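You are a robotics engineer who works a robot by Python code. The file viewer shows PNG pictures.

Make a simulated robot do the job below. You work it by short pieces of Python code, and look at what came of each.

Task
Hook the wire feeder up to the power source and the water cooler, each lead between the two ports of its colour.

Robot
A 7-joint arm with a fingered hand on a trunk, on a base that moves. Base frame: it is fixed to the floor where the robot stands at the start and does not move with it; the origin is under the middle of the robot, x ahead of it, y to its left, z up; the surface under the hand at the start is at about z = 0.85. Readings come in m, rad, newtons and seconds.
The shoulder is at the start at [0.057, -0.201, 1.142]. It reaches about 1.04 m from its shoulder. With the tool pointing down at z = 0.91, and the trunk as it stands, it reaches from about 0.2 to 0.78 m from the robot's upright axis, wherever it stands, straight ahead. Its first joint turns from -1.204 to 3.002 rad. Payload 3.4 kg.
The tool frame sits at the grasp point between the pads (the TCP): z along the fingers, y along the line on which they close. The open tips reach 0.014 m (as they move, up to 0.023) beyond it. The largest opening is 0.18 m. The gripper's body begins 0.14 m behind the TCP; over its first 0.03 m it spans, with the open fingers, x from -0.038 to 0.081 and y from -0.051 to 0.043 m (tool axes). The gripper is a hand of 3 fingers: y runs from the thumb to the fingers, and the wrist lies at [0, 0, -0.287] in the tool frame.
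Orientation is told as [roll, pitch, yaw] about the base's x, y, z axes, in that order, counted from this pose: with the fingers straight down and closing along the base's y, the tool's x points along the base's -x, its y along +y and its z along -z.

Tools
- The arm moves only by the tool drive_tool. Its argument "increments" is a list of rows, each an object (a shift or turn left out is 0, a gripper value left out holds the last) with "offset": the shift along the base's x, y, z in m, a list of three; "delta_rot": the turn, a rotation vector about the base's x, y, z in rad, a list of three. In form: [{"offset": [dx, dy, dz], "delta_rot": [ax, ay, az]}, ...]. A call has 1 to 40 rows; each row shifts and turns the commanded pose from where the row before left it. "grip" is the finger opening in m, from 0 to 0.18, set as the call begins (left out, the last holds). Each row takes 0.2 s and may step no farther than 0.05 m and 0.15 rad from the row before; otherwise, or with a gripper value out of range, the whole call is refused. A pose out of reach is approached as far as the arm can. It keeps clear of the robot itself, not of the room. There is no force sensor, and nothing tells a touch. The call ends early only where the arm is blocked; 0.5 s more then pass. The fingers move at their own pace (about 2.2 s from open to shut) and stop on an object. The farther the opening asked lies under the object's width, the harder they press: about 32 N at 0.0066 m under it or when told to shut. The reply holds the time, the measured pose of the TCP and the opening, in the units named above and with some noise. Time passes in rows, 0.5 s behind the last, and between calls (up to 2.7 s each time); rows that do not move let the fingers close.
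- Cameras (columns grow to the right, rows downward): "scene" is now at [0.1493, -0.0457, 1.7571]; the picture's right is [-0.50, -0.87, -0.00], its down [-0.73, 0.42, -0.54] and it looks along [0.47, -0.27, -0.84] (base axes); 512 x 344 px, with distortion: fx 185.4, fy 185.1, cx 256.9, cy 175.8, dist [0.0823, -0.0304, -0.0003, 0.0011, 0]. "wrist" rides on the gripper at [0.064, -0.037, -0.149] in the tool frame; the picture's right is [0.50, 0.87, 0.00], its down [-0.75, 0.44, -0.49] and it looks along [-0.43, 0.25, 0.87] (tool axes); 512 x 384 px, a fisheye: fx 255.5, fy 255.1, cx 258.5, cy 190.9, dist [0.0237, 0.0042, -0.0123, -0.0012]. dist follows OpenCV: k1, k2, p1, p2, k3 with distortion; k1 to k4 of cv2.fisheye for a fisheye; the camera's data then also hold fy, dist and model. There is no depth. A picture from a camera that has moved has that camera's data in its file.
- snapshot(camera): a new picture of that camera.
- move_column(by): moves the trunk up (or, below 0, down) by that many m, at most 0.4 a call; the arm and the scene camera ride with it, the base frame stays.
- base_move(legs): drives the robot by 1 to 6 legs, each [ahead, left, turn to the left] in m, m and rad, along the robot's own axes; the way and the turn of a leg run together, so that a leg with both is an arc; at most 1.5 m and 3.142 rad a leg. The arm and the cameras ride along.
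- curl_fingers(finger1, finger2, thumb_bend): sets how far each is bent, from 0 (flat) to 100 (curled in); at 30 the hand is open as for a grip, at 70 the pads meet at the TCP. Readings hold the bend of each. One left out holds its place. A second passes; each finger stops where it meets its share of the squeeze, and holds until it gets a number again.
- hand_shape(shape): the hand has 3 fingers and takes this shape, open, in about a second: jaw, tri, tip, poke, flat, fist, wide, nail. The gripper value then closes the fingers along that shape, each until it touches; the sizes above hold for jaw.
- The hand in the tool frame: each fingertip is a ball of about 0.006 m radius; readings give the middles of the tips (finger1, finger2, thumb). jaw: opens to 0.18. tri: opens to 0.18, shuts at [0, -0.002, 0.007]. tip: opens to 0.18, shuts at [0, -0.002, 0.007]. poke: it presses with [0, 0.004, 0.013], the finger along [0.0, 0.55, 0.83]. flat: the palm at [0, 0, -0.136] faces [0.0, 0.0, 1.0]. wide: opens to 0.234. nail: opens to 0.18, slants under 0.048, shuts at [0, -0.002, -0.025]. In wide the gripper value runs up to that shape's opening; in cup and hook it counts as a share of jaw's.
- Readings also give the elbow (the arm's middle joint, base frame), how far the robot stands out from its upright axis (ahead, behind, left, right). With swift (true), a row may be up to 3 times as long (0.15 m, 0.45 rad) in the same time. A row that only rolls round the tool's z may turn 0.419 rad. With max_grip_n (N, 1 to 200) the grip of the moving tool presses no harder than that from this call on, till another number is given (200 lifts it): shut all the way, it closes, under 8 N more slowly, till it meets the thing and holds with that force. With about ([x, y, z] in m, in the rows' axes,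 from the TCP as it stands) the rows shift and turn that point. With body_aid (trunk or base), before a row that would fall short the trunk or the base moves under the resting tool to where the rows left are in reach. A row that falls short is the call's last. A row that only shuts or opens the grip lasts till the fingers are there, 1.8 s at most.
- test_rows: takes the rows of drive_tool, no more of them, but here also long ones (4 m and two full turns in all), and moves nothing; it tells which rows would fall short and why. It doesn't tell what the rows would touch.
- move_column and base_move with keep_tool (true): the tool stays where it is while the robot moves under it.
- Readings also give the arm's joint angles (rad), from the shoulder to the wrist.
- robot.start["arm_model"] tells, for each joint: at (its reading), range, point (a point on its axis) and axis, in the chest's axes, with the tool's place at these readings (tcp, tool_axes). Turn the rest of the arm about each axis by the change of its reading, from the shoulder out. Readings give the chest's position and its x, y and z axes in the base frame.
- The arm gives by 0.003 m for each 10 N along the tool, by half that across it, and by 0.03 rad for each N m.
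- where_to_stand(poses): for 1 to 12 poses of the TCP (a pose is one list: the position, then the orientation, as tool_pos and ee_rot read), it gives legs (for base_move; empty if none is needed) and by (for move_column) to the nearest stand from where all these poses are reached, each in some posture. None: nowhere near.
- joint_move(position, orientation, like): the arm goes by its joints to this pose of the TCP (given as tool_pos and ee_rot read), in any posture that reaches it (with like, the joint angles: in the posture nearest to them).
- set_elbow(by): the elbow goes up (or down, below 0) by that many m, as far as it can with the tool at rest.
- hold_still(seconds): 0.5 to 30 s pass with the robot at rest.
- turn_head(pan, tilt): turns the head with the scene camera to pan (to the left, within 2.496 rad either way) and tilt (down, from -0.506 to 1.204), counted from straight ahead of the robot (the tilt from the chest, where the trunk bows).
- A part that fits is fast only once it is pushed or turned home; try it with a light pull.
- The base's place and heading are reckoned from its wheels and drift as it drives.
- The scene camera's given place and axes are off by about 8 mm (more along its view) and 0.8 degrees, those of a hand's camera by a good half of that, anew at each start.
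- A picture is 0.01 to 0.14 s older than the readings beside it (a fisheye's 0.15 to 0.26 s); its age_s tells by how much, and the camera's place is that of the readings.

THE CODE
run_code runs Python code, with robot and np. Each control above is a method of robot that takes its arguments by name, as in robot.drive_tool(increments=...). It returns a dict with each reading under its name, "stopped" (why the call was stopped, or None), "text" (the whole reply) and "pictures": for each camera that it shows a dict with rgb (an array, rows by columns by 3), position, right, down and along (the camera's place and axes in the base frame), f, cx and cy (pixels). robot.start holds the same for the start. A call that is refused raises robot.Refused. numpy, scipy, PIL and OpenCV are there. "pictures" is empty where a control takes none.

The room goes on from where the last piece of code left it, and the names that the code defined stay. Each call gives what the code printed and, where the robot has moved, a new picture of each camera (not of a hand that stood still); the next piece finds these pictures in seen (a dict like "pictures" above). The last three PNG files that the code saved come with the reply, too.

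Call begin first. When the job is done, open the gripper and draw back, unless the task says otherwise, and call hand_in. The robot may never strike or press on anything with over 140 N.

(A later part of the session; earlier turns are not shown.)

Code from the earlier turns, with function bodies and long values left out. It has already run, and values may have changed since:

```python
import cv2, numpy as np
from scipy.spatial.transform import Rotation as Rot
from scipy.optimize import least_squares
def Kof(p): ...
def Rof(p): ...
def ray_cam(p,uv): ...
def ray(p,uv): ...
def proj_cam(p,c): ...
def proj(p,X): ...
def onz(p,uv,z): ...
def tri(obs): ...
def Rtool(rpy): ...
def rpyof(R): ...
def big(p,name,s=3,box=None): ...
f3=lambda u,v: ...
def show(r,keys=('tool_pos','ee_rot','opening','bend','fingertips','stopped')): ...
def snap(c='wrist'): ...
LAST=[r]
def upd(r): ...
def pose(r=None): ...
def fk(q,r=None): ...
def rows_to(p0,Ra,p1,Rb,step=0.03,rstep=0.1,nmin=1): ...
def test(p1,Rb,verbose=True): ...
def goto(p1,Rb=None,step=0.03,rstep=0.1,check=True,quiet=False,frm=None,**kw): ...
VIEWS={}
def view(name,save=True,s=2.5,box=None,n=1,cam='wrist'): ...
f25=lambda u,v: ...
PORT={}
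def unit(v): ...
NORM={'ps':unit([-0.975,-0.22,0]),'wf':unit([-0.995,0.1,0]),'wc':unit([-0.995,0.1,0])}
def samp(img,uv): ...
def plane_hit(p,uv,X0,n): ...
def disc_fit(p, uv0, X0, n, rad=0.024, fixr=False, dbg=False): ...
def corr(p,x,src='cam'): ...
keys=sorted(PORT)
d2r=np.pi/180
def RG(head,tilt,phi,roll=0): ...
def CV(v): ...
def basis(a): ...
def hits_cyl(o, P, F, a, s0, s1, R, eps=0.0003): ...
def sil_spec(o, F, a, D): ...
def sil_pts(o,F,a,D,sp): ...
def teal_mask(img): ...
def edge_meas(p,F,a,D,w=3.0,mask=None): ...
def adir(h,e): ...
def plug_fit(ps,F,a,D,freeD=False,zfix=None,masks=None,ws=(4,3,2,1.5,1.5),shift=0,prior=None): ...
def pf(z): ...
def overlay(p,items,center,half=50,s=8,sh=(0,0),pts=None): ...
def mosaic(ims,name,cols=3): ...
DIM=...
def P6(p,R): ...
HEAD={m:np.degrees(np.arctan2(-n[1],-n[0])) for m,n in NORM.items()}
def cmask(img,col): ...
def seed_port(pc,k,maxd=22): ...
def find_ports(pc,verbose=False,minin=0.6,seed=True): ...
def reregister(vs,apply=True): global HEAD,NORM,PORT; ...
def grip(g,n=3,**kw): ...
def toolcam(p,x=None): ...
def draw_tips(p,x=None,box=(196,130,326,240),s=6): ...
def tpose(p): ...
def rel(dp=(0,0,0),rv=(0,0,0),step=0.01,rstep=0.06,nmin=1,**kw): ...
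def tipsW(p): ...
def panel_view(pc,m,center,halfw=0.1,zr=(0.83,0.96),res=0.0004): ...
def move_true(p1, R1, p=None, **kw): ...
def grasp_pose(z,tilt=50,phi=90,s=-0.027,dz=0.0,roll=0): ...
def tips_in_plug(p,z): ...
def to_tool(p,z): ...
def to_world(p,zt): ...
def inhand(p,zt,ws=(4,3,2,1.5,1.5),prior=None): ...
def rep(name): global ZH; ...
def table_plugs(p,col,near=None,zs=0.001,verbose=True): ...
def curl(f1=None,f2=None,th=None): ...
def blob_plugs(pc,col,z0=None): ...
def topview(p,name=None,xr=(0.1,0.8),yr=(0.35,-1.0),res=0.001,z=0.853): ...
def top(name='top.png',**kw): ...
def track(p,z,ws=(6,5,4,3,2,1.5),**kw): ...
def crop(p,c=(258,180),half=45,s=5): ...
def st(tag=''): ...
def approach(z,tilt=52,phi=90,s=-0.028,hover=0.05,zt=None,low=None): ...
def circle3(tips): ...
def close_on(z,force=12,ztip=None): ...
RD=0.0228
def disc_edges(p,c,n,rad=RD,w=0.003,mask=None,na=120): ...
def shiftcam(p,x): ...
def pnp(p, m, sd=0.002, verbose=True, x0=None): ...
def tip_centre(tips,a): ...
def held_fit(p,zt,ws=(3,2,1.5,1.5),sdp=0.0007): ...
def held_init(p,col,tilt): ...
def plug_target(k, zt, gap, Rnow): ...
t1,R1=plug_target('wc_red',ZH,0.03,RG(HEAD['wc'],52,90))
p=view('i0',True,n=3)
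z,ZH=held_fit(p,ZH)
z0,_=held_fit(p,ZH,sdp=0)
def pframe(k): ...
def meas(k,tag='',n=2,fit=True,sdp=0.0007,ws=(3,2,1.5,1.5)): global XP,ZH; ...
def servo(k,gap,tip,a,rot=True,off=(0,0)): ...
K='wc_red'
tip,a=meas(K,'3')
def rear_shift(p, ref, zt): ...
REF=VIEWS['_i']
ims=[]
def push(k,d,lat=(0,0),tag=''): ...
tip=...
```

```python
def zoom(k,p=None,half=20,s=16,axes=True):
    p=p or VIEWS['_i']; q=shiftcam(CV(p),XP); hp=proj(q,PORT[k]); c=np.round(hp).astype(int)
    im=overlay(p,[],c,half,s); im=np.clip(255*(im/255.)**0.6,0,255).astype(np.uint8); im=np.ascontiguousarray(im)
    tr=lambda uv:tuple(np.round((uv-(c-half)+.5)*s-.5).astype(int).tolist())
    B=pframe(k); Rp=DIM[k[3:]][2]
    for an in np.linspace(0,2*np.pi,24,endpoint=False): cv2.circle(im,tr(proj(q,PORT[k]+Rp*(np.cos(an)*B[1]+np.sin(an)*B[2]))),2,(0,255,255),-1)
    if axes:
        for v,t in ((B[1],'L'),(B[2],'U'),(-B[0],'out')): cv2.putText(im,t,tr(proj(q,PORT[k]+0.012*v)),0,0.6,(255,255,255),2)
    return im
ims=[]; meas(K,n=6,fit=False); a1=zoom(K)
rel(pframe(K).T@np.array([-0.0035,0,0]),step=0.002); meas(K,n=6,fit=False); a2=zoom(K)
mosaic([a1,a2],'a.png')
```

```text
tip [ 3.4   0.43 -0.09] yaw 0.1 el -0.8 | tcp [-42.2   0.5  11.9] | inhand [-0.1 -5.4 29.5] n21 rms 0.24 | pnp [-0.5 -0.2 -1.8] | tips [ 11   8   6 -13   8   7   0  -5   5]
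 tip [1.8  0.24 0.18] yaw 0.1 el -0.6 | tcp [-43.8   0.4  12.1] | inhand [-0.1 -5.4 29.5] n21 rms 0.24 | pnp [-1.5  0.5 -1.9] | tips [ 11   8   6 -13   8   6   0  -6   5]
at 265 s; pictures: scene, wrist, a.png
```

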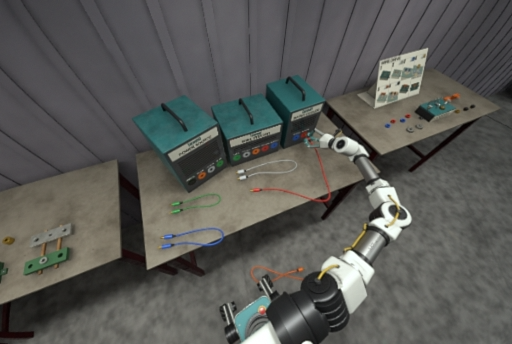

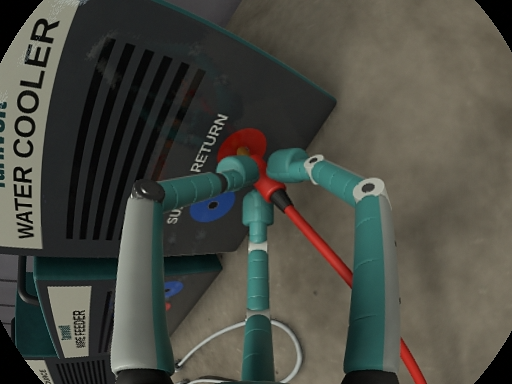

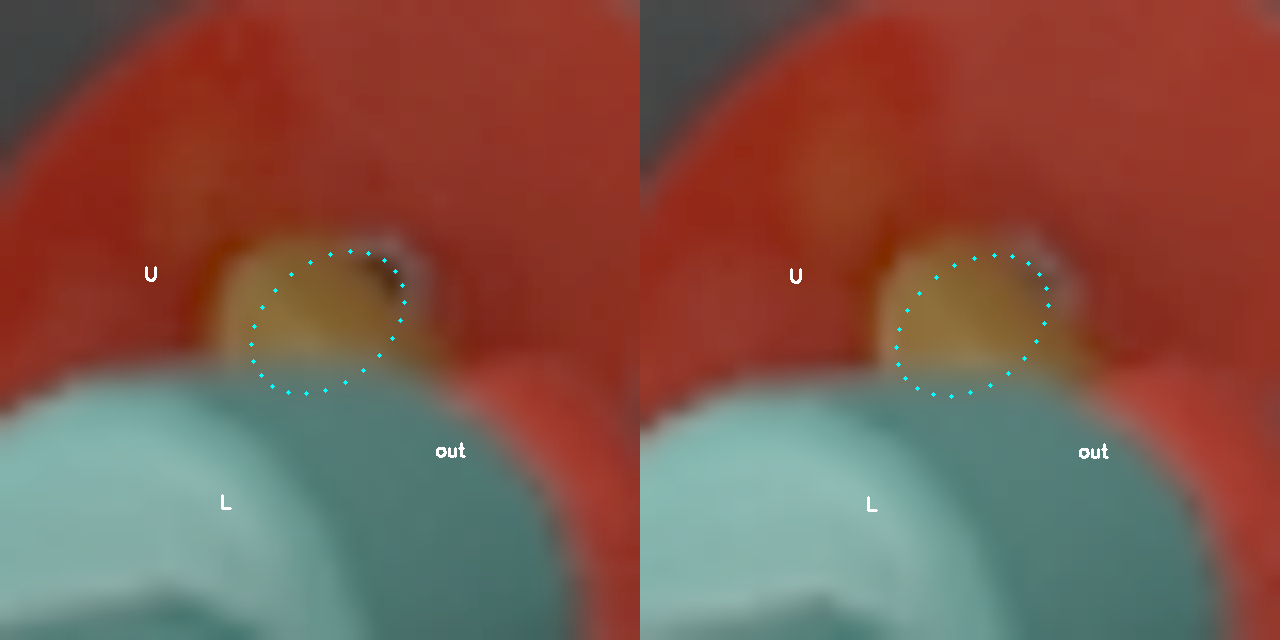

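```python
def along_ray(zt,d):
    o=toolcam(REF)['position']; tip=zt['F']+zt['a']*zt['D'][3]; u=unit(tip-o)
    return dict(zt,F=zt['F']+u*d/(u@zt['a']))
rel(pframe(K).T@np.array([-0.004,0,0]),step=0.002)
ims=[]; tip,a=meas(K,'re',n=3); REF=VIEWS['_i']
ZH=along_ray(ZH,-0.0019)
tip,a=meas(K,'corr',fit=False); servo(K,0.0015,tip,a,False)
tip,a=meas(K,'al',fit=False); Z=[zoom(K,s=10)]
lat=-tip[1:]
for i in range(4):
    tip,s=push(K,0.002,lat,tag=str(i)); Z.append(zoom(K,s=10)); lat=(0,0)
    if s[0]>1.2: break
mosaic(Z,'a.png',5)
```

```text
re tip [-3.45 -2.78  4.5 ] yaw -3.7 el 2.9 | tcp [-47.5   0.3  12.8] | inhand [ 1.7 -6.7 26.8] n20 rms 0.31 | pnp [-0.2  1.5 -1.8] | tips [ 11   8   6 -13   8   6   0  -6   5]
corr tip [-5.58 -3.82  6.05] yaw -3.6 el 2.8 | tcp [-47.5   0.2  12.6] | inhand [ 2.7 -7.  24.2] n20 rms 0.31 | pnp [-0.2  1.5 -1.9] | tips [ 11   8   6 -13   8   6   0  -6   5]
al tip [-1.77  1.16  0.02] yaw -3.6 el 2.9 | tcp [-43.7   5.1   6.6] | inhand [ 2.7 -7.  24.2] n20 rms 0.31 | pnp [-2.   0.5 -1.6] | tips [ 11   8   6 -13   8   6   0  -6   5]
0 tip [-0.98 -0.97 -0.46] yaw -3.6 el 2.7 | tcp [-42.9   3.    6.2] | inhand [ 2.7 -7.  24.2] n20 rms 0.31 | pnp [-0.9  1.4 -1.8] | tips [ 11   8   6 -13   8   6   0  -5   6]
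     back 0.5 mm, across 0.5 px, match 0.99 -> depth -1.5
1 tip [-0.38 -1.08 -0.93] yaw -3.5 el 2.7 | tcp [-42.3   2.8   5.7] | inhand [ 2.7 -7.  24.2] n20 rms 0.31 | pnp [-0.8  0.8 -0.9] | tips [ 11   8   6 -13   8   6   0  -5   6]
     back 0.9 mm, across 0.7 px, match 0.99 -> depth -1.3
2 tip [ 0.5  -1.22 -0.31] yaw -3.6 el 2.5 | tcp [-41.4   2.7   6.5] | inhand [ 2.7 -7.  24.2] n20 rms 0.31 | pnp [-1.2  0.7 -1. ] | tips [ 11   8   6 -13   9   6   0  -5   6]
     back 1.8 mm, across 1.1 px, match 0.98 -> depth -1.3
at 272 s; pictures: scene, wrist, a.png
```

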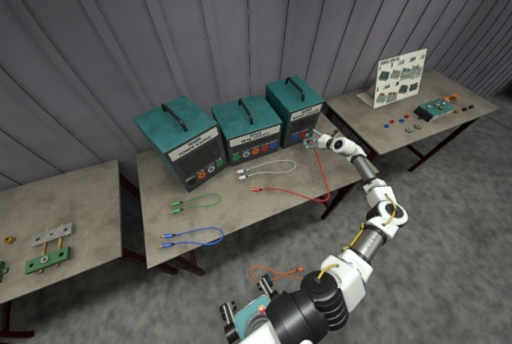

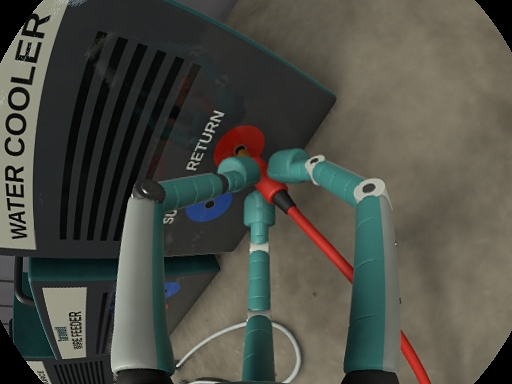

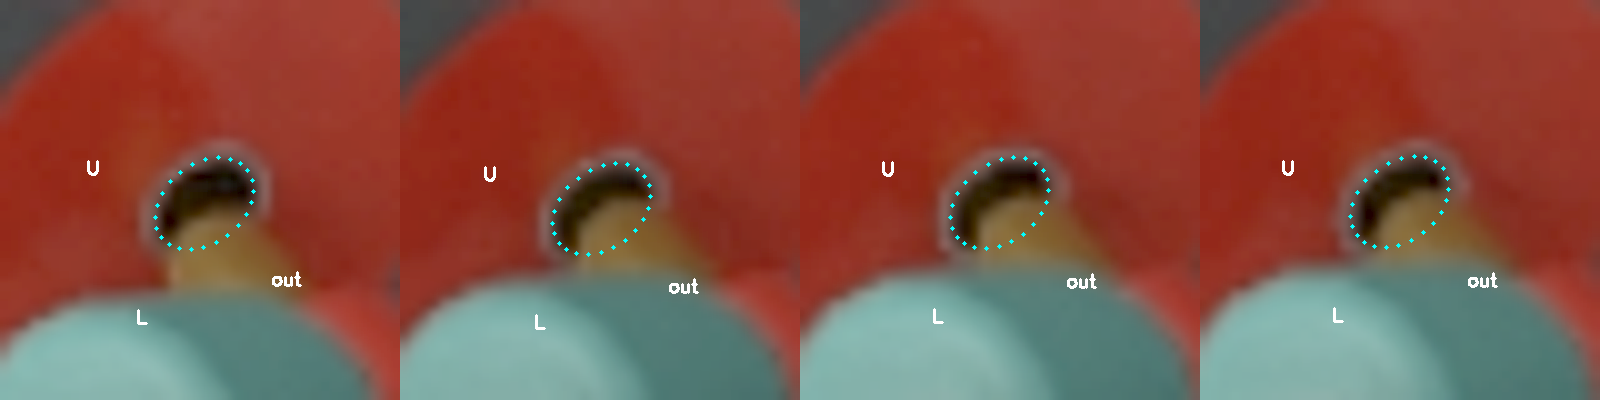

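```python
def mtcp(k,tag='',n=2,ref=True):
    global XP
    p=view('_i',False,n=n); pc=CV(p); q,x=pnp(p,k[:2],verbose=False); XP=x
    dR=Rot.from_rotvec(x[3:6]).as_matrix(); tcp=pframe(k)@(dR@(tpose(p)[0]-pc['position'])+q['position']-PORT[k])
    s=rear_shift(p,REF,ZH) if ref else (0,0,0)
    print(f"{tag} tcp {np.round(tcp*1000,1)} back {s[0]:.1f} across {s[1]:.1f} m{s[2]:.2f} | pnp {np.round(x[:3]*1000,1)} | tips {np.round(np.array(p['r']['fingertips'])*1000,0).ravel().astype(int)}")
    return tcp,s
def mv(k,d,**kw): return rel(pframe(k).T@np.array(d,float),step=kw.pop('step',0.002),**kw)
ZH=dict(ZH,F=np.array([-0.0001,-0.0054,0.0295]),a=unit([0,-0.572,0.82]))
mv(K,[-0.008,0,0]); tcp,s=mtcp(K,'back')
goal=np.array([0.0006,0.00975]); Z=[]
mv(K,[0,*(goal-tcp[1:])]); tcp,s=mtcp(K,'lat')
mv(K,[-0.0455-tcp[0],*(0.7*(goal-tcp[1:]))]); tcp,s=mtcp(K,'near'); REF=VIEWS['_i']; Z.append(zoom(K,s=10))
for i in range(5):
    mv(K,[0.002,*(0.6*(goal-tcp[1:]))]); tcp,s=mtcp(K,str(i)); Z.append(zoom(K,s=10))
    if s[0]>1.2: break
mosaic(Z,'a.png',4)
```

```text
back tcp [-45.9   2.9   5.8] back 0.4 across 0.2 m1.00 | pnp [-1.3  0.  -1.6] | tips [ 11   8   6 -14   8   6   0  -5   6]
lat tcp [-46.2   1.5   9.6] back 0.4 across 0.2 m0.99 | pnp [-1.9  1.  -1.3] | tips [ 11   8   6 -14   8   6   0  -5   6]
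near tcp [-45.5   0.   10.3] back 0.6 across 0.1 m0.99 | pnp [-1.4  1.1 -1.4] | tips [ 11   8   6 -14   8   6   0  -5   6]
0 tcp [-42.7   1.6   9.8] back 0.0 across 0.0 m1.00 | pnp [-1.3 -0.4 -1.1] | tips [ 11   8   6 -14   8   6   0  -5   6]
1 tcp [-40.9   0.7  10. ] back 0.0 across 0.0 m1.00 | pnp [-0.4  0.  -2. ] | tips [ 11   8   6 -14   8   6   0  -5   6]
2 tcp [-39.   -0.5   9.8] back -0.5 across 0.5 m0.99 | pnp [-1.6  0.7 -2. ] | tips [ 11   8   6 -14   8   6   0  -5   6]
3 tcp [-37.8  -0.2   9.5] back -0.1 across 0.7 m0.99 | pnp [-1.3  0.6 -1.8] | tips [ 11   8   6 -14   8   6   0  -5   6]
4 tcp [-36.6   0.1   9.6] back 0.4 across 0.6 m0.99 | pnp [-1.4  1.3 -1.9] | tips [ 11   8   6 -14   8   6   0  -5   6]
at 283 s; pictures: scene, wrist, a.png
```

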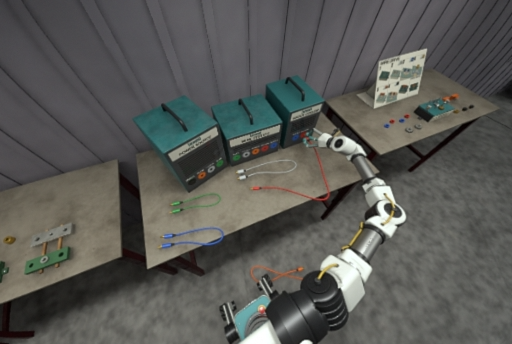

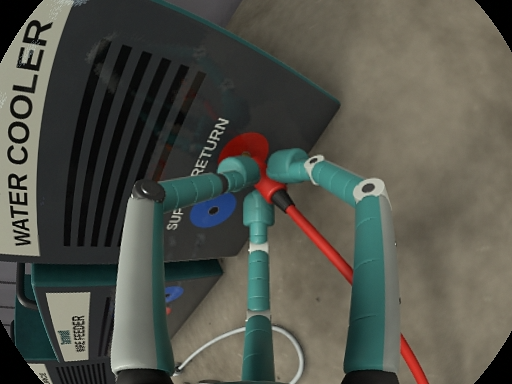

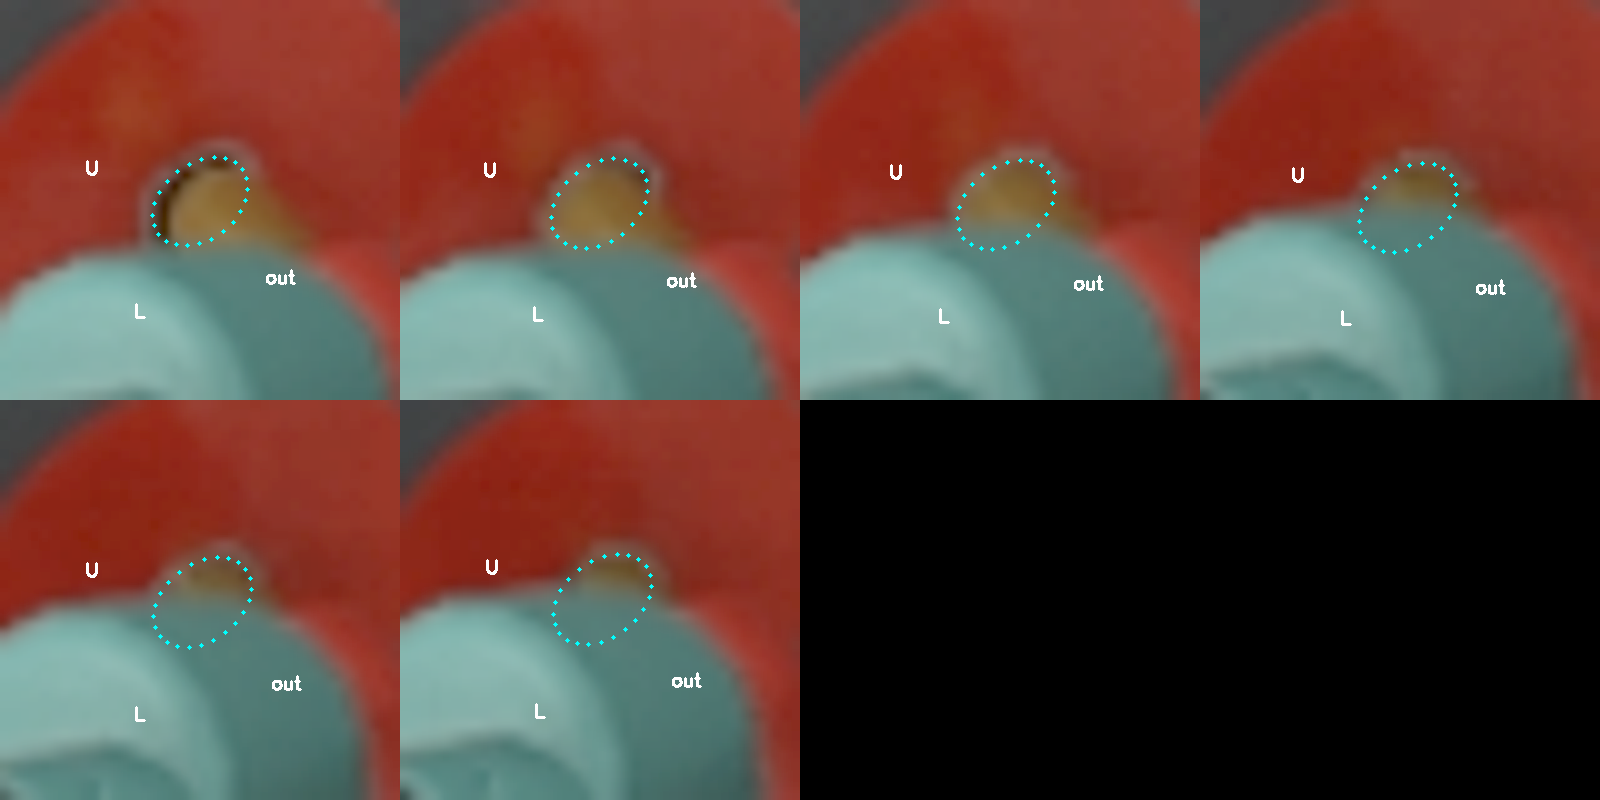

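```python
Z=[]
for i in range(9):
    mv(K,[0.002,*(0.4*(goal-tcp[1:]))]); tcp,s=mtcp(K,str(i)); Z.append(crop(VIEWS['_i'],(255,170),40,5))
    print('      depth',round(tcp[0]*1000-s[0]+43.3,1))
    if s[0]>3.0: break
mosaic(Z,'a.png',4)
```

```text
0 tcp [-35.3   0.5  10.7] back 0.5 across 0.4 m0.99 | pnp [-0.9  1.  -1.6] | tips [ 11   8   6 -14   9   6   0  -5   6]
      depth 7.5
1 tcp [-33.1   1.   10. ] back 0.6 across 0.1 m0.99 | pnp [-0.3  1.2 -2.4] | tips [ 11   8   6 -14   8   6   0  -5   6]
      depth 9.7
2 tcp [-31.7   0.4  10.2] back 0.5 across 0.4 m0.99 | pnp [-0.5  0.5 -1.3] | tips [ 11   8   6 -13   9   6   0  -5   6]
      depth 11.1
3 tcp [-30.7   0.3  10.1] back 1.0 across 0.7 m0.99 | pnp [-1.   0.6 -1.2] | tips [ 11   8   6 -13   9   6  -1  -4   5]
      depth 11.6
4 tcp [-29.3   0.6  10.6] back 1.3 across 0.3 m0.99 | pnp [-1.3  0.6 -1.4] | tips [ 11   8   6 -13   9   6  -1  -4   5]
      depth 12.7
5 tcp [-28.5   0.5  11. ] back 2.0 across 0.3 m0.99 | pnp [-0.5  0.2 -1.9] | tips [ 11   8   6 -13   9   6  -1  -4   5]
      depth 12.8
6 tcp [-27.5  -0.   11.1] back 2.6 across 0.3 m0.99 | pnp [-1.6  0.4 -2. ] | tips [ 11   8   6 -13   9   6  -1  -4   5]
      depth 13.2
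7 tcp [-26.9  -0.   10.9] back 3.0 across 0.2 m0.99 | pnp [-1.9  0.5 -3.1] | tips [ 11   8   6 -13   9   6   0  -2   4]
      depth 13.4
at 294 s; pictures: scene, wrist, a.png
```

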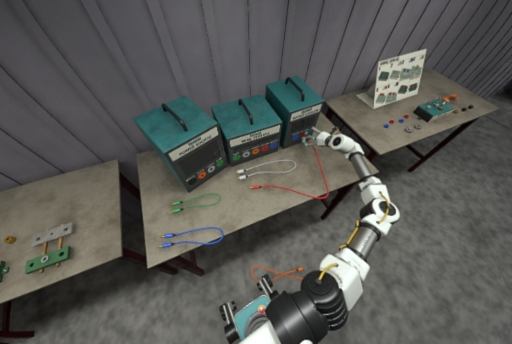

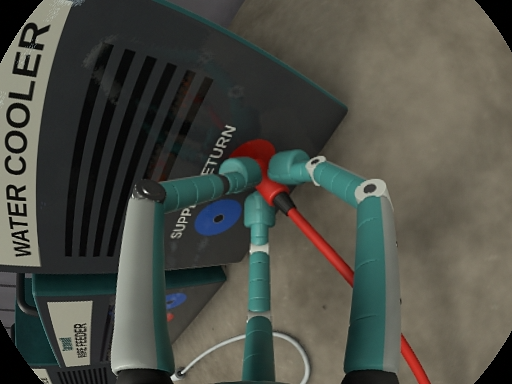

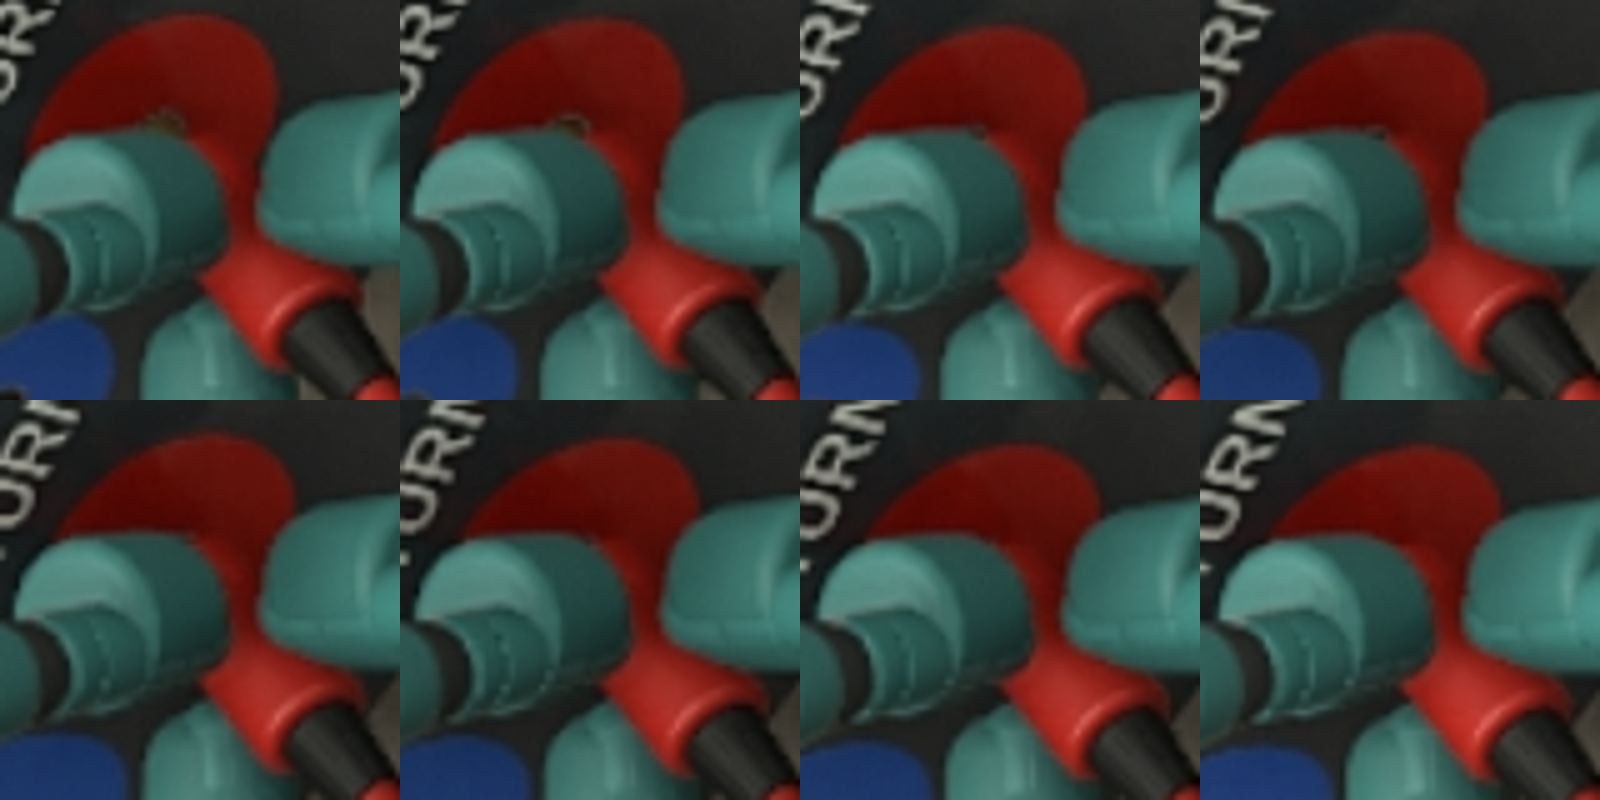

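```python
print(Rot.from_matrix(tpose(VIEWS['_i'])[1]@tpose(REF)[1].T).as_rotvec(), LAST[0]['ee_rot'], REF['r']['ee_rot'])
grip(0.0,max_grip_n=18); tcp,s=mtcp(K,'grip'); Z=[crop(VIEWS['_i'],(255,170),40,5)]
print('      depth',round(tcp[0]*1000-s[0]+43.3,1))
for i in range(4):
    mv(K,[0.002,*(0.6*(goal-tcp[1:]))]); tcp,s=mtcp(K,str(i)); Z.append(crop(VIEWS['_i'],(255,170),40,5))
    print('      depth',round(tcp[0]*1000-s[0]+43.3,1),LAST[0]['ee_rot'])
    if s[0]>6.0: break
mosaic(Z,'a.png',4)
```

```text
[ 0.0012  0.0046 -0.0002] [-0.982, 0.006, 1.479] [-0.989, 0.002, 1.479]
grip tcp [-26.5  -0.   11.3] back 3.4 across 0.4 m0.99 | pnp [-1.8  0.4 -3. ] | tips [ 10   9   5 -14   9   5   0  -2   4]
      depth 13.4
0 tcp [-16.6   1.9  10.7] back 12.5 across 1.5 m0.99 | pnp [-0.4  0.8 -3.7] | tips [ 7 -3  5 -7 -4  5  0 -1  3]
      depth 14.2 [-0.999, 0.003, 1.479]
at 297 s; pictures: scene, wrist, a.png
```

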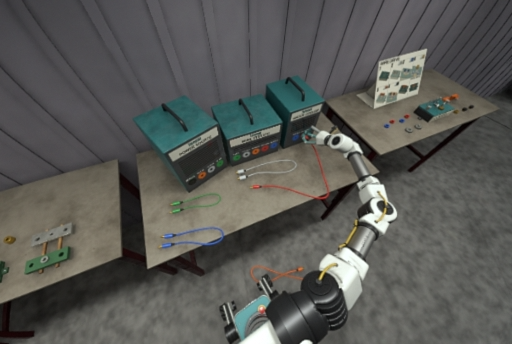

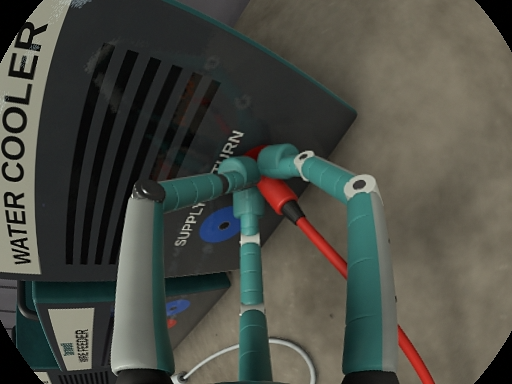

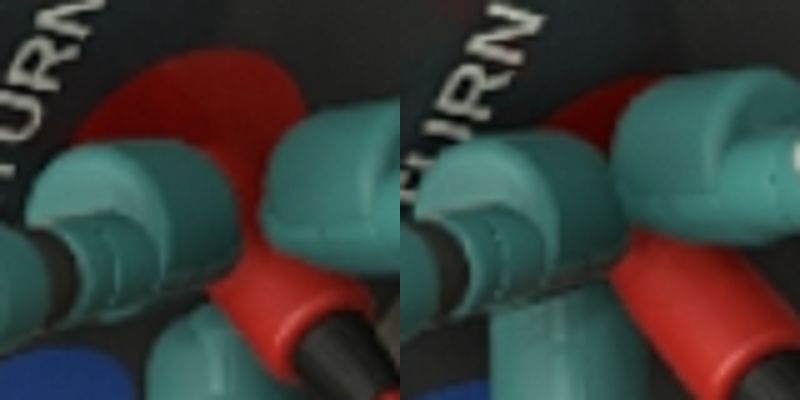

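```python
grip(0.012,n=2,max_grip_n=3)
mv(K,[-0.003,0,0.012],step=0.003); mv(K,[-0.03,0,0.008],step=0.005)
grip(0.07,max_grip_n=8)
mv(K,[0.0,0.0,0.0])
p=view('j0',True,n=4); q,x=pnp(p,'wc')
def seated(p,k,d0=0.003,q=None):
    # fit the plug that sits in port k; gap between body and panel
    if q is None: q,x=pnp(p,k[:2])
    n=NORM[k[:2]]; D=np.array(DIM[k[3:]]); D[3]=1e-4; best=None
    B=pframe(k)
    prior=lambda x:np.r_[(B@(x[:3]-PORT[k]))[1:]/0.0004*0.3]
    for d in (0.0,0.003,0.006):
        z=plug_fit([q],PORT[k]+n*d,-n,D,ws=(3,2,1.5),prior=prior); sc=z['rms']-0.003*z['n']
        if best is None or sc<best[0]: best=(sc,z)
    z=best[1]; print(k,'front face',np.round(B@(z['F']-PORT[k])*1000,2),'rear',np.round(B@(z['F']-z['a']*D[1]-PORT[k])*1000,2),'rms',round(z['rms'],2),z['n'])
    return z,q
z,q=seated(p,K,q=q)
mosaic([overlay(q,[z],proj(q,PORT[K]),45,8),np.clip(255*(overlay(q,[],proj(q,PORT[K]),45,8)/255.)**0.6,0,255).astype(np.uint8)],'a.png')
```

```text
pnp [-1.08  0.01 -1.48] [ 0.0007  0.0012 -0.0038] {'wc_blue': 120, 'wc_red': 95} dr [0.1  0.08] rms 0.12
wc_red front face [-5.8   0.12 -0.29] rear [-41.24  -1.01   1.48] rms 0.23 47
at 305 s; pictures: scene, wrist, j0.png, a.png
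```

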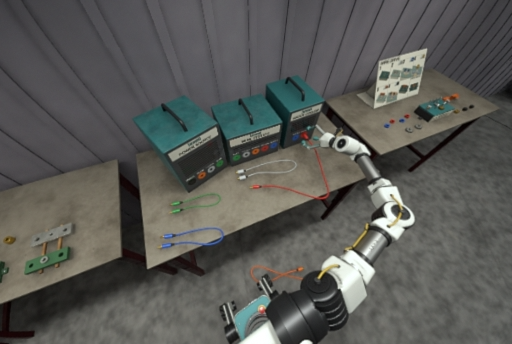

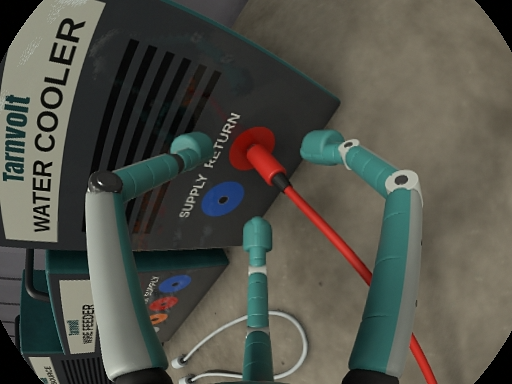

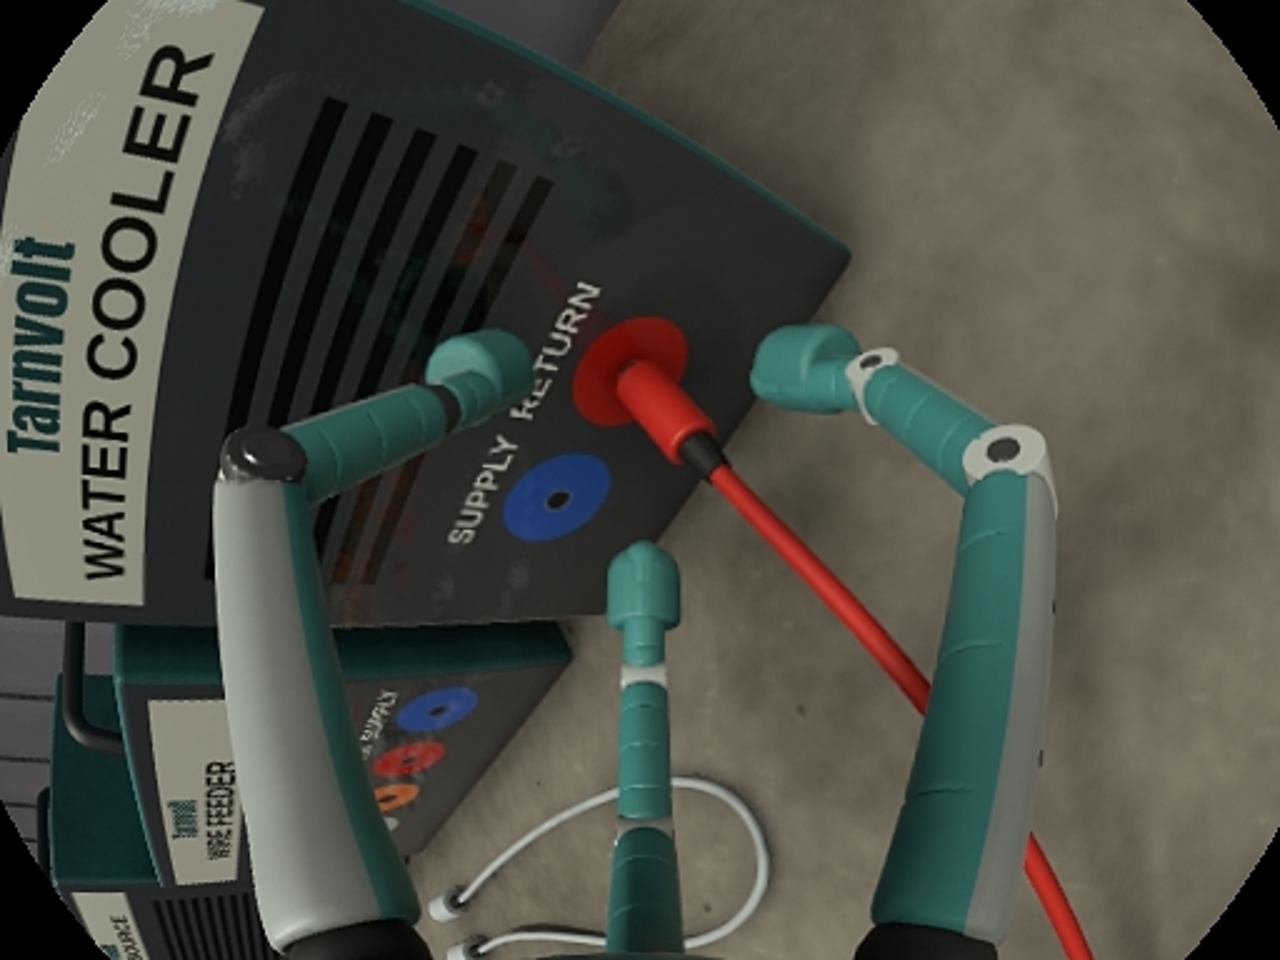

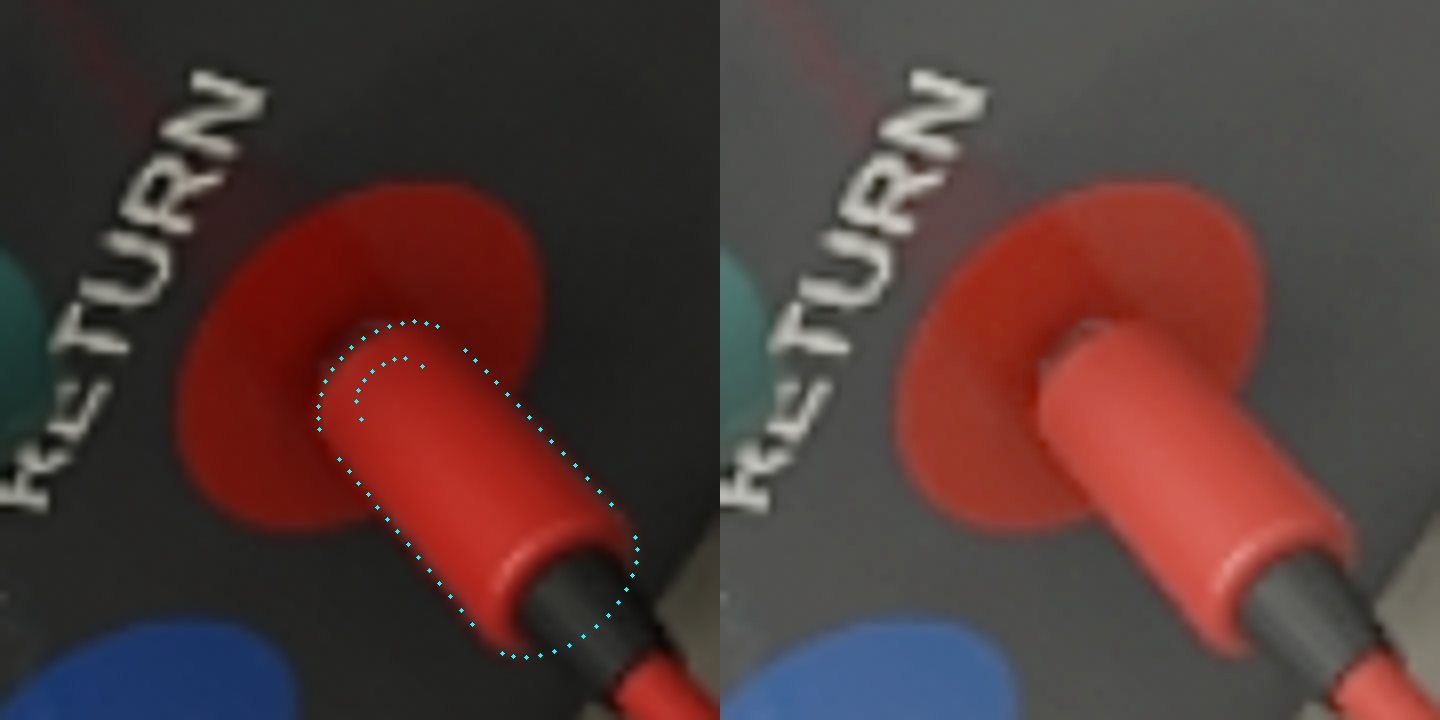

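```python
def port_pose(k,p=None):
    p=p or view('_i',False,n=2); pc=CV(p); q,x=pnp(p,k[:2],verbose=False)
    dR=Rot.from_rotvec(x[3:6]).as_matrix(); t,R=tpose(p)
    return pframe(k)@(dR@(t-pc['position'])+q['position']-PORT[k]),dR@R,q,p
BIAS=np.zeros(3)
def tripod_tcp(k,sface,s0,tilt):
    R=RG(HEAD[k[:2]],tilt,90)
    return np.array([sface+s0,0,0])-pframe(k)@(R@np.array([0,0,0.007])),R
grip(0.032,max_grip_n=8)
tg,Rg=tripod_tcp(K,-0.0058,-0.027,68); print(tg)
tcp,R,q,p=port_pose(K)
print(test(tpose(p)[0]+pframe(K).T@(tg+[-0.03,0,0.004]-tcp),Rg))
rel(pframe(K).T@(tg+[-0.03,0,0.004]-tcp),Rot.from_matrix(Rg@R.T).as_rotvec(),step=0.006,rstep=0.04)
tcp,R,q,p=port_pose(K); print(tcp)
mv(K,tg+[-0.004,0,0]-tcp,step=0.005)
tcp,R,q,p=port_pose(K); print(tcp)
mv(K,tg-tcp)
tcp,R,q,p=port_pose(K); print(tcp); z,q=seated(p,K,q=q); show(LAST[0])
big(p,'a.png',2.5)
```

```text
[-0.0393 -0.      0.0026]
True
[-0.0687 -0.0002  0.0058]
[-0.0434  0.0005  0.0041]
[-0.04   -0.0009  0.0017]
wc_red front face [-4.15  0.68 -0.26] rear [-39.64   0.13  -1.25] rms 0.22 39
tool_pos=[0.5826, -0.736, 0.9281] | ee_rot=[-1.187, -0.001, 1.488] | opening=0.0328 | bend=[63.0, 63.0, 63.0] | fingertips=[[0.0186, 0.0108, 0.0068], [-0.0186, 0.0103, 0.0064], [0.0008, -0.0227, 0.0067]] | stopped=None
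at 315 s; pictures: scene, wrist, a.png
```

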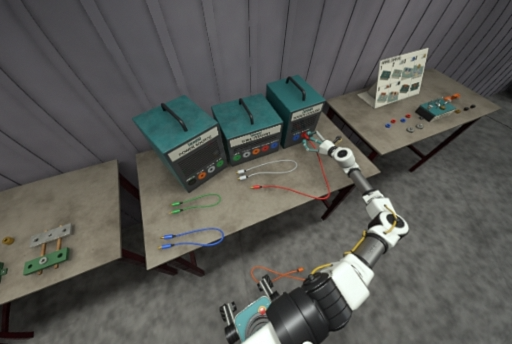

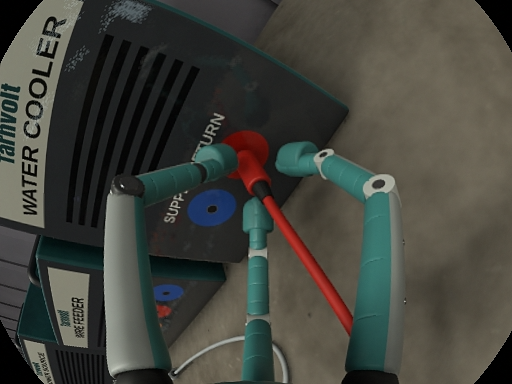

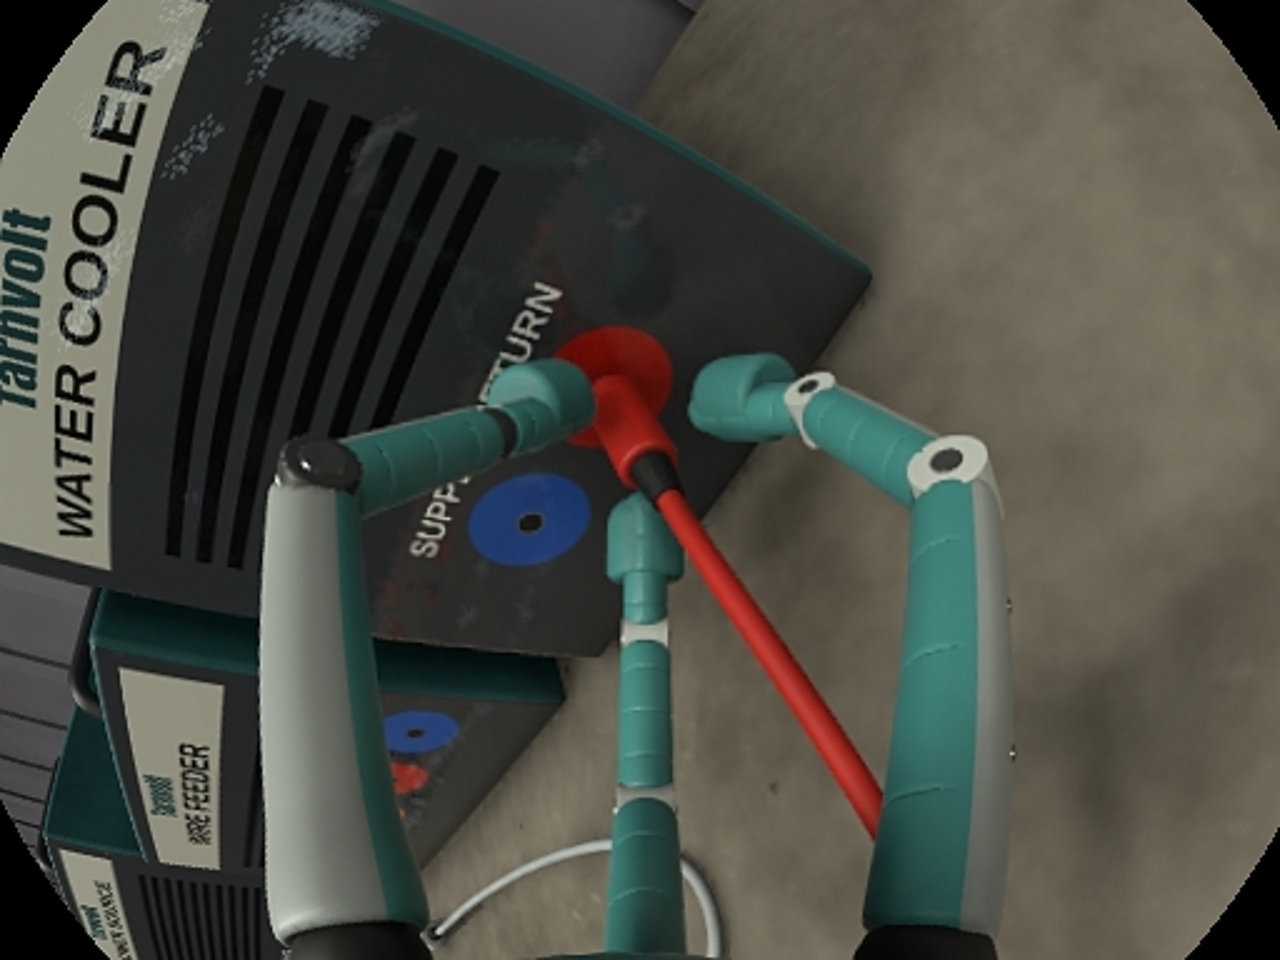

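```python
mv(K,[0.0025,0.0005,0.0])
grip(0.0,n=1,max_grip_n=12); tcp,s=mtcp(K,'12',ref=False); Z=[crop(VIEWS['_i'],(255,170),40,5)]
REF=VIEWS['_i']; a_=np.array([0,-np.cos(68*d2r),np.sin(68*d2r)]); ZH=dict(F=np.array([0,0,0.007])+a_*0.027,a=a_,D=np.array(DIM['red']))
grip(0.0,max_grip_n=30); tcp,s=mtcp(K,'30'); Z.append(crop(VIEWS['_i'],(255,170),40,5)); t0=tcp.copy(); s0=s[0]; cmd=0
for i in range(8):
    mv(K,[0.002,0,0]); cmd+=2; tcp,s=mtcp(K,str(i)); Z.append(crop(VIEWS['_i'],(255,170),40,5))
    adv=(tcp[0]-t0[0])*1000; print('      cmd',cmd,'arm give %.1f'%(cmd-adv),'plug advance %.1f'%(adv-(s[0]-s0)),LAST[0]['ee_rot'])
    if s[0]-s0>4.0 or cmd-adv>10: break
mosaic(Z,'a.png',4)
```

```text
12 tcp [-37.3  -0.5   2.4] back 0.0 across 0.0 m0.00 | pnp [-0.9  0.3 -2.6] | tips [ 10   5   7 -15   9   7   0 -12   6]
30 tcp [-36.5  -0.7   3.1] back 1.7 across 0.2 m0.99 | pnp [-0.9  0.3 -2.6] | tips [  9   4   6 -13   9   7   0  -9   5]
0 tcp [-36.1  -0.8   3. ] back 2.2 across 0.5 m0.99 | pnp [-1.7  0.9 -1.8] | tips [  9   5   6 -13   9   7   0  -9   5]
      cmd 2 arm give 1.6 plug advance -0.0 [-1.188, 0.001, 1.486]
1 tcp [-35.8  -0.8   3.1] back 2.7 across 0.5 m0.99 | pnp [-1.7  0.8 -1.7] | tips [  9   5   6 -13   9   7   0  -9   5]
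      cmd 4 arm give 3.3 plug advance -0.3 [-1.188, 0.002, 1.486]
2 tcp [-35.2  -0.8   3.6] back 3.8 across 1.0 m0.99 | pnp [-0.8  1.  -1.9] | tips [  8   6   6 -13  10   7   0  -8   4]
      cmd 6 arm give 4.7 plug advance -0.8 [-1.186, 0.001, 1.485]
3 tcp [-34.7  -0.9   3.6] back 4.3 across 1.0 m0.99 | pnp [-0.6  1.1 -1.9] | tips [  8   7   6 -13  10   7   0  -8   4]
      cmd 8 arm give 6.2 plug advance -0.8 [-1.183, -0.001, 1.487]
4 tcp [-33.7  -1.1   3.8] back 5.3 across 1.3 m0.99 | pnp [-1.   0.9 -1.3] | tips [  8   7   6 -13  10   6   0  -7   4]
      cmd 10 arm give 7.1 plug advance -0.7 [-1.182, -0.001, 1.487]
5 tcp [-33.2  -1.2   4.5] back 6.4 across 1.8 m0.99 | pnp [ 0.2  1.1 -1.3] | tips [  8   7   6 -13  10   6   0  -5   3]
      cmd 12 arm give 8.7 plug advance -1.4 [-1.18, 0.0, 1.488]
at 326 s; pictures: scene, wrist, a.png
```

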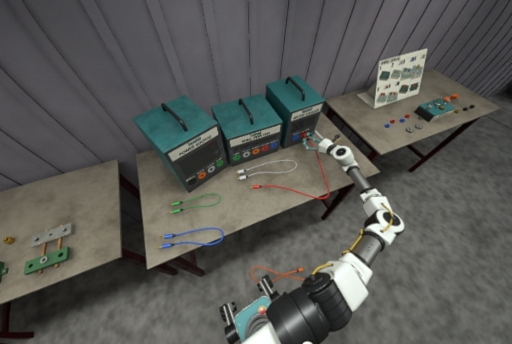

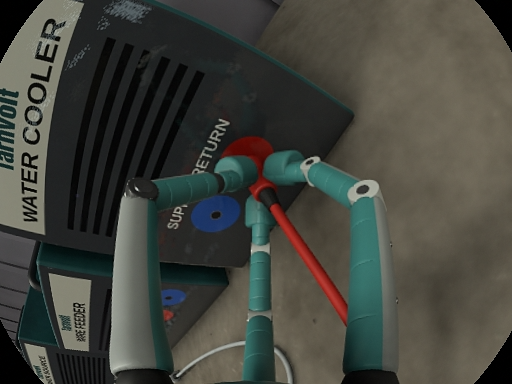

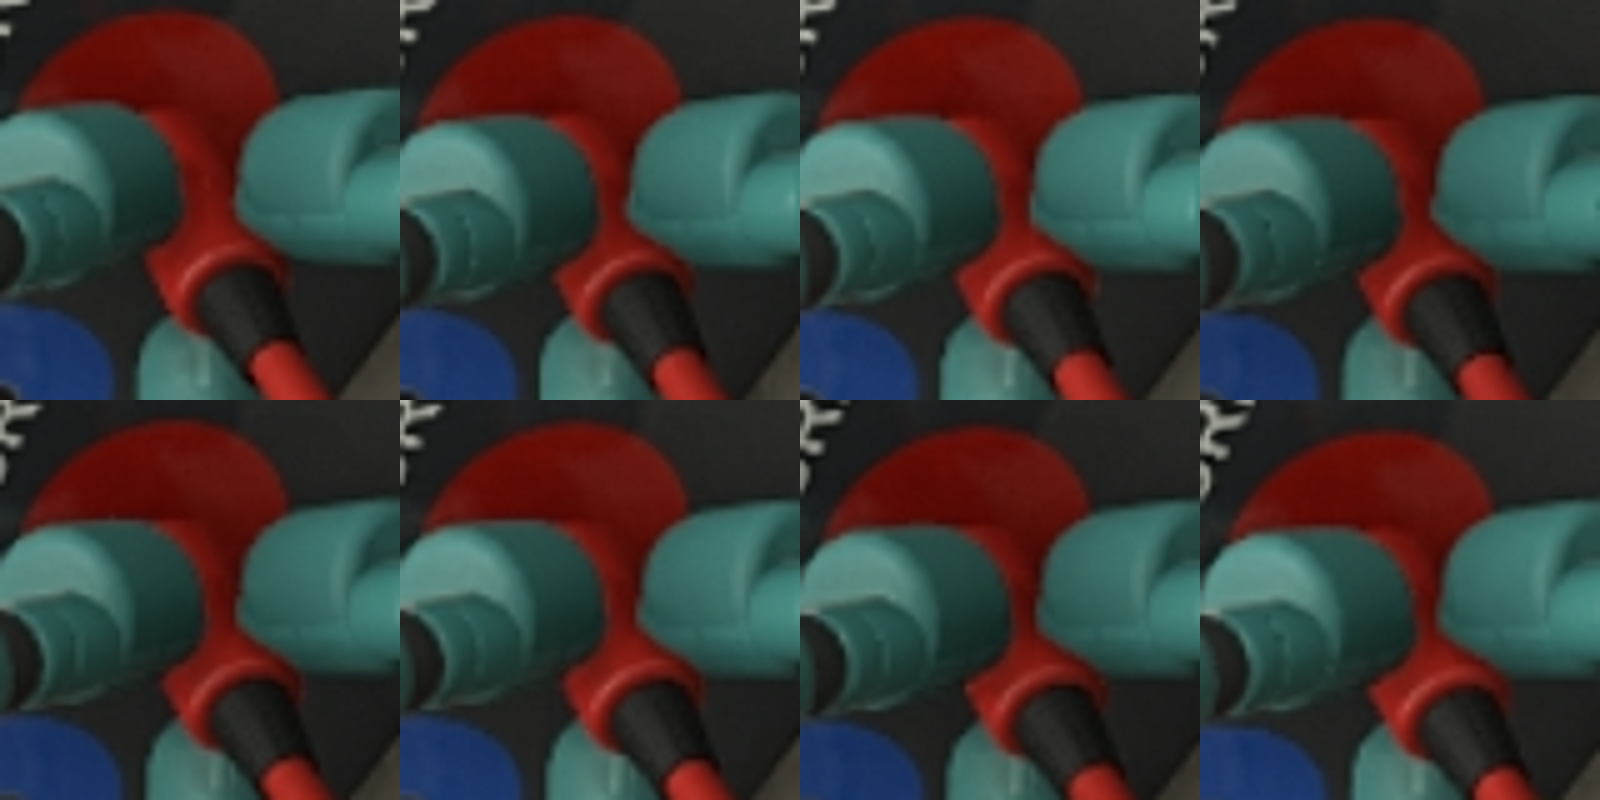

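```python
Z=[]
mv(K,[-0.008,0,0]); cmd-=8
for i in range(7):
    mv(K,[-0.002,0,0]); cmd-=2; tcp,s=mtcp(K,str(i)); Z.append(crop(VIEWS['_i'],(255,170),40,5))
    adv=(tcp[0]-t0[0])*1000; print('      cmd',cmd,'arm give %.1f'%(cmd-adv),'plug advance %.1f'%(adv-(s[0]-s0)),LAST[0]['ee_rot'])
    if adv-(s[0]-s0)<-4 or cmd-adv<-4: break
mosaic(Z,'a.png',4)
```

```text
0 tcp [-34.9  -0.6   3.3] back 3.3 across 1.0 m0.99 | pnp [-0.4 -0.1 -1.3] | tips [  9   5   6 -13   9   7   0  -8   4]
      cmd 2 arm give 0.4 plug advance 0.1 [-1.188, 0.0, 1.483]
1 tcp [-35.4  -0.7   3.2] back 2.8 across 0.7 m0.99 | pnp [-0.9  1.1 -1.1] | tips [  9   4   6 -13   9   7   0  -8   4]
      cmd 0 arm give -1.1 plug advance -0.0 [-1.189, 0.0, 1.484]
2 tcp [-36.2  -0.6   2.9] back 2.0 across 0.6 m0.99 | pnp [-1.   1.9 -1.4] | tips [  9   4   6 -14   9   7   1  -9   4]
      cmd -2 arm give -2.3 plug advance 0.1 [-1.189, 0.0, 1.484]
3 tcp [-40.3  -0.    2.3] back 3.5 across 0.9 m0.98 | pnp [-1.3  0.1 -1.4] | tips [  8   5   6 -13   9   6   0  -8   4]
      cmd -4 arm give -0.2 plug advance -5.5 [-1.187, 0.0, 1.484]
at 331 s; pictures: scene, wrist, a.png
```

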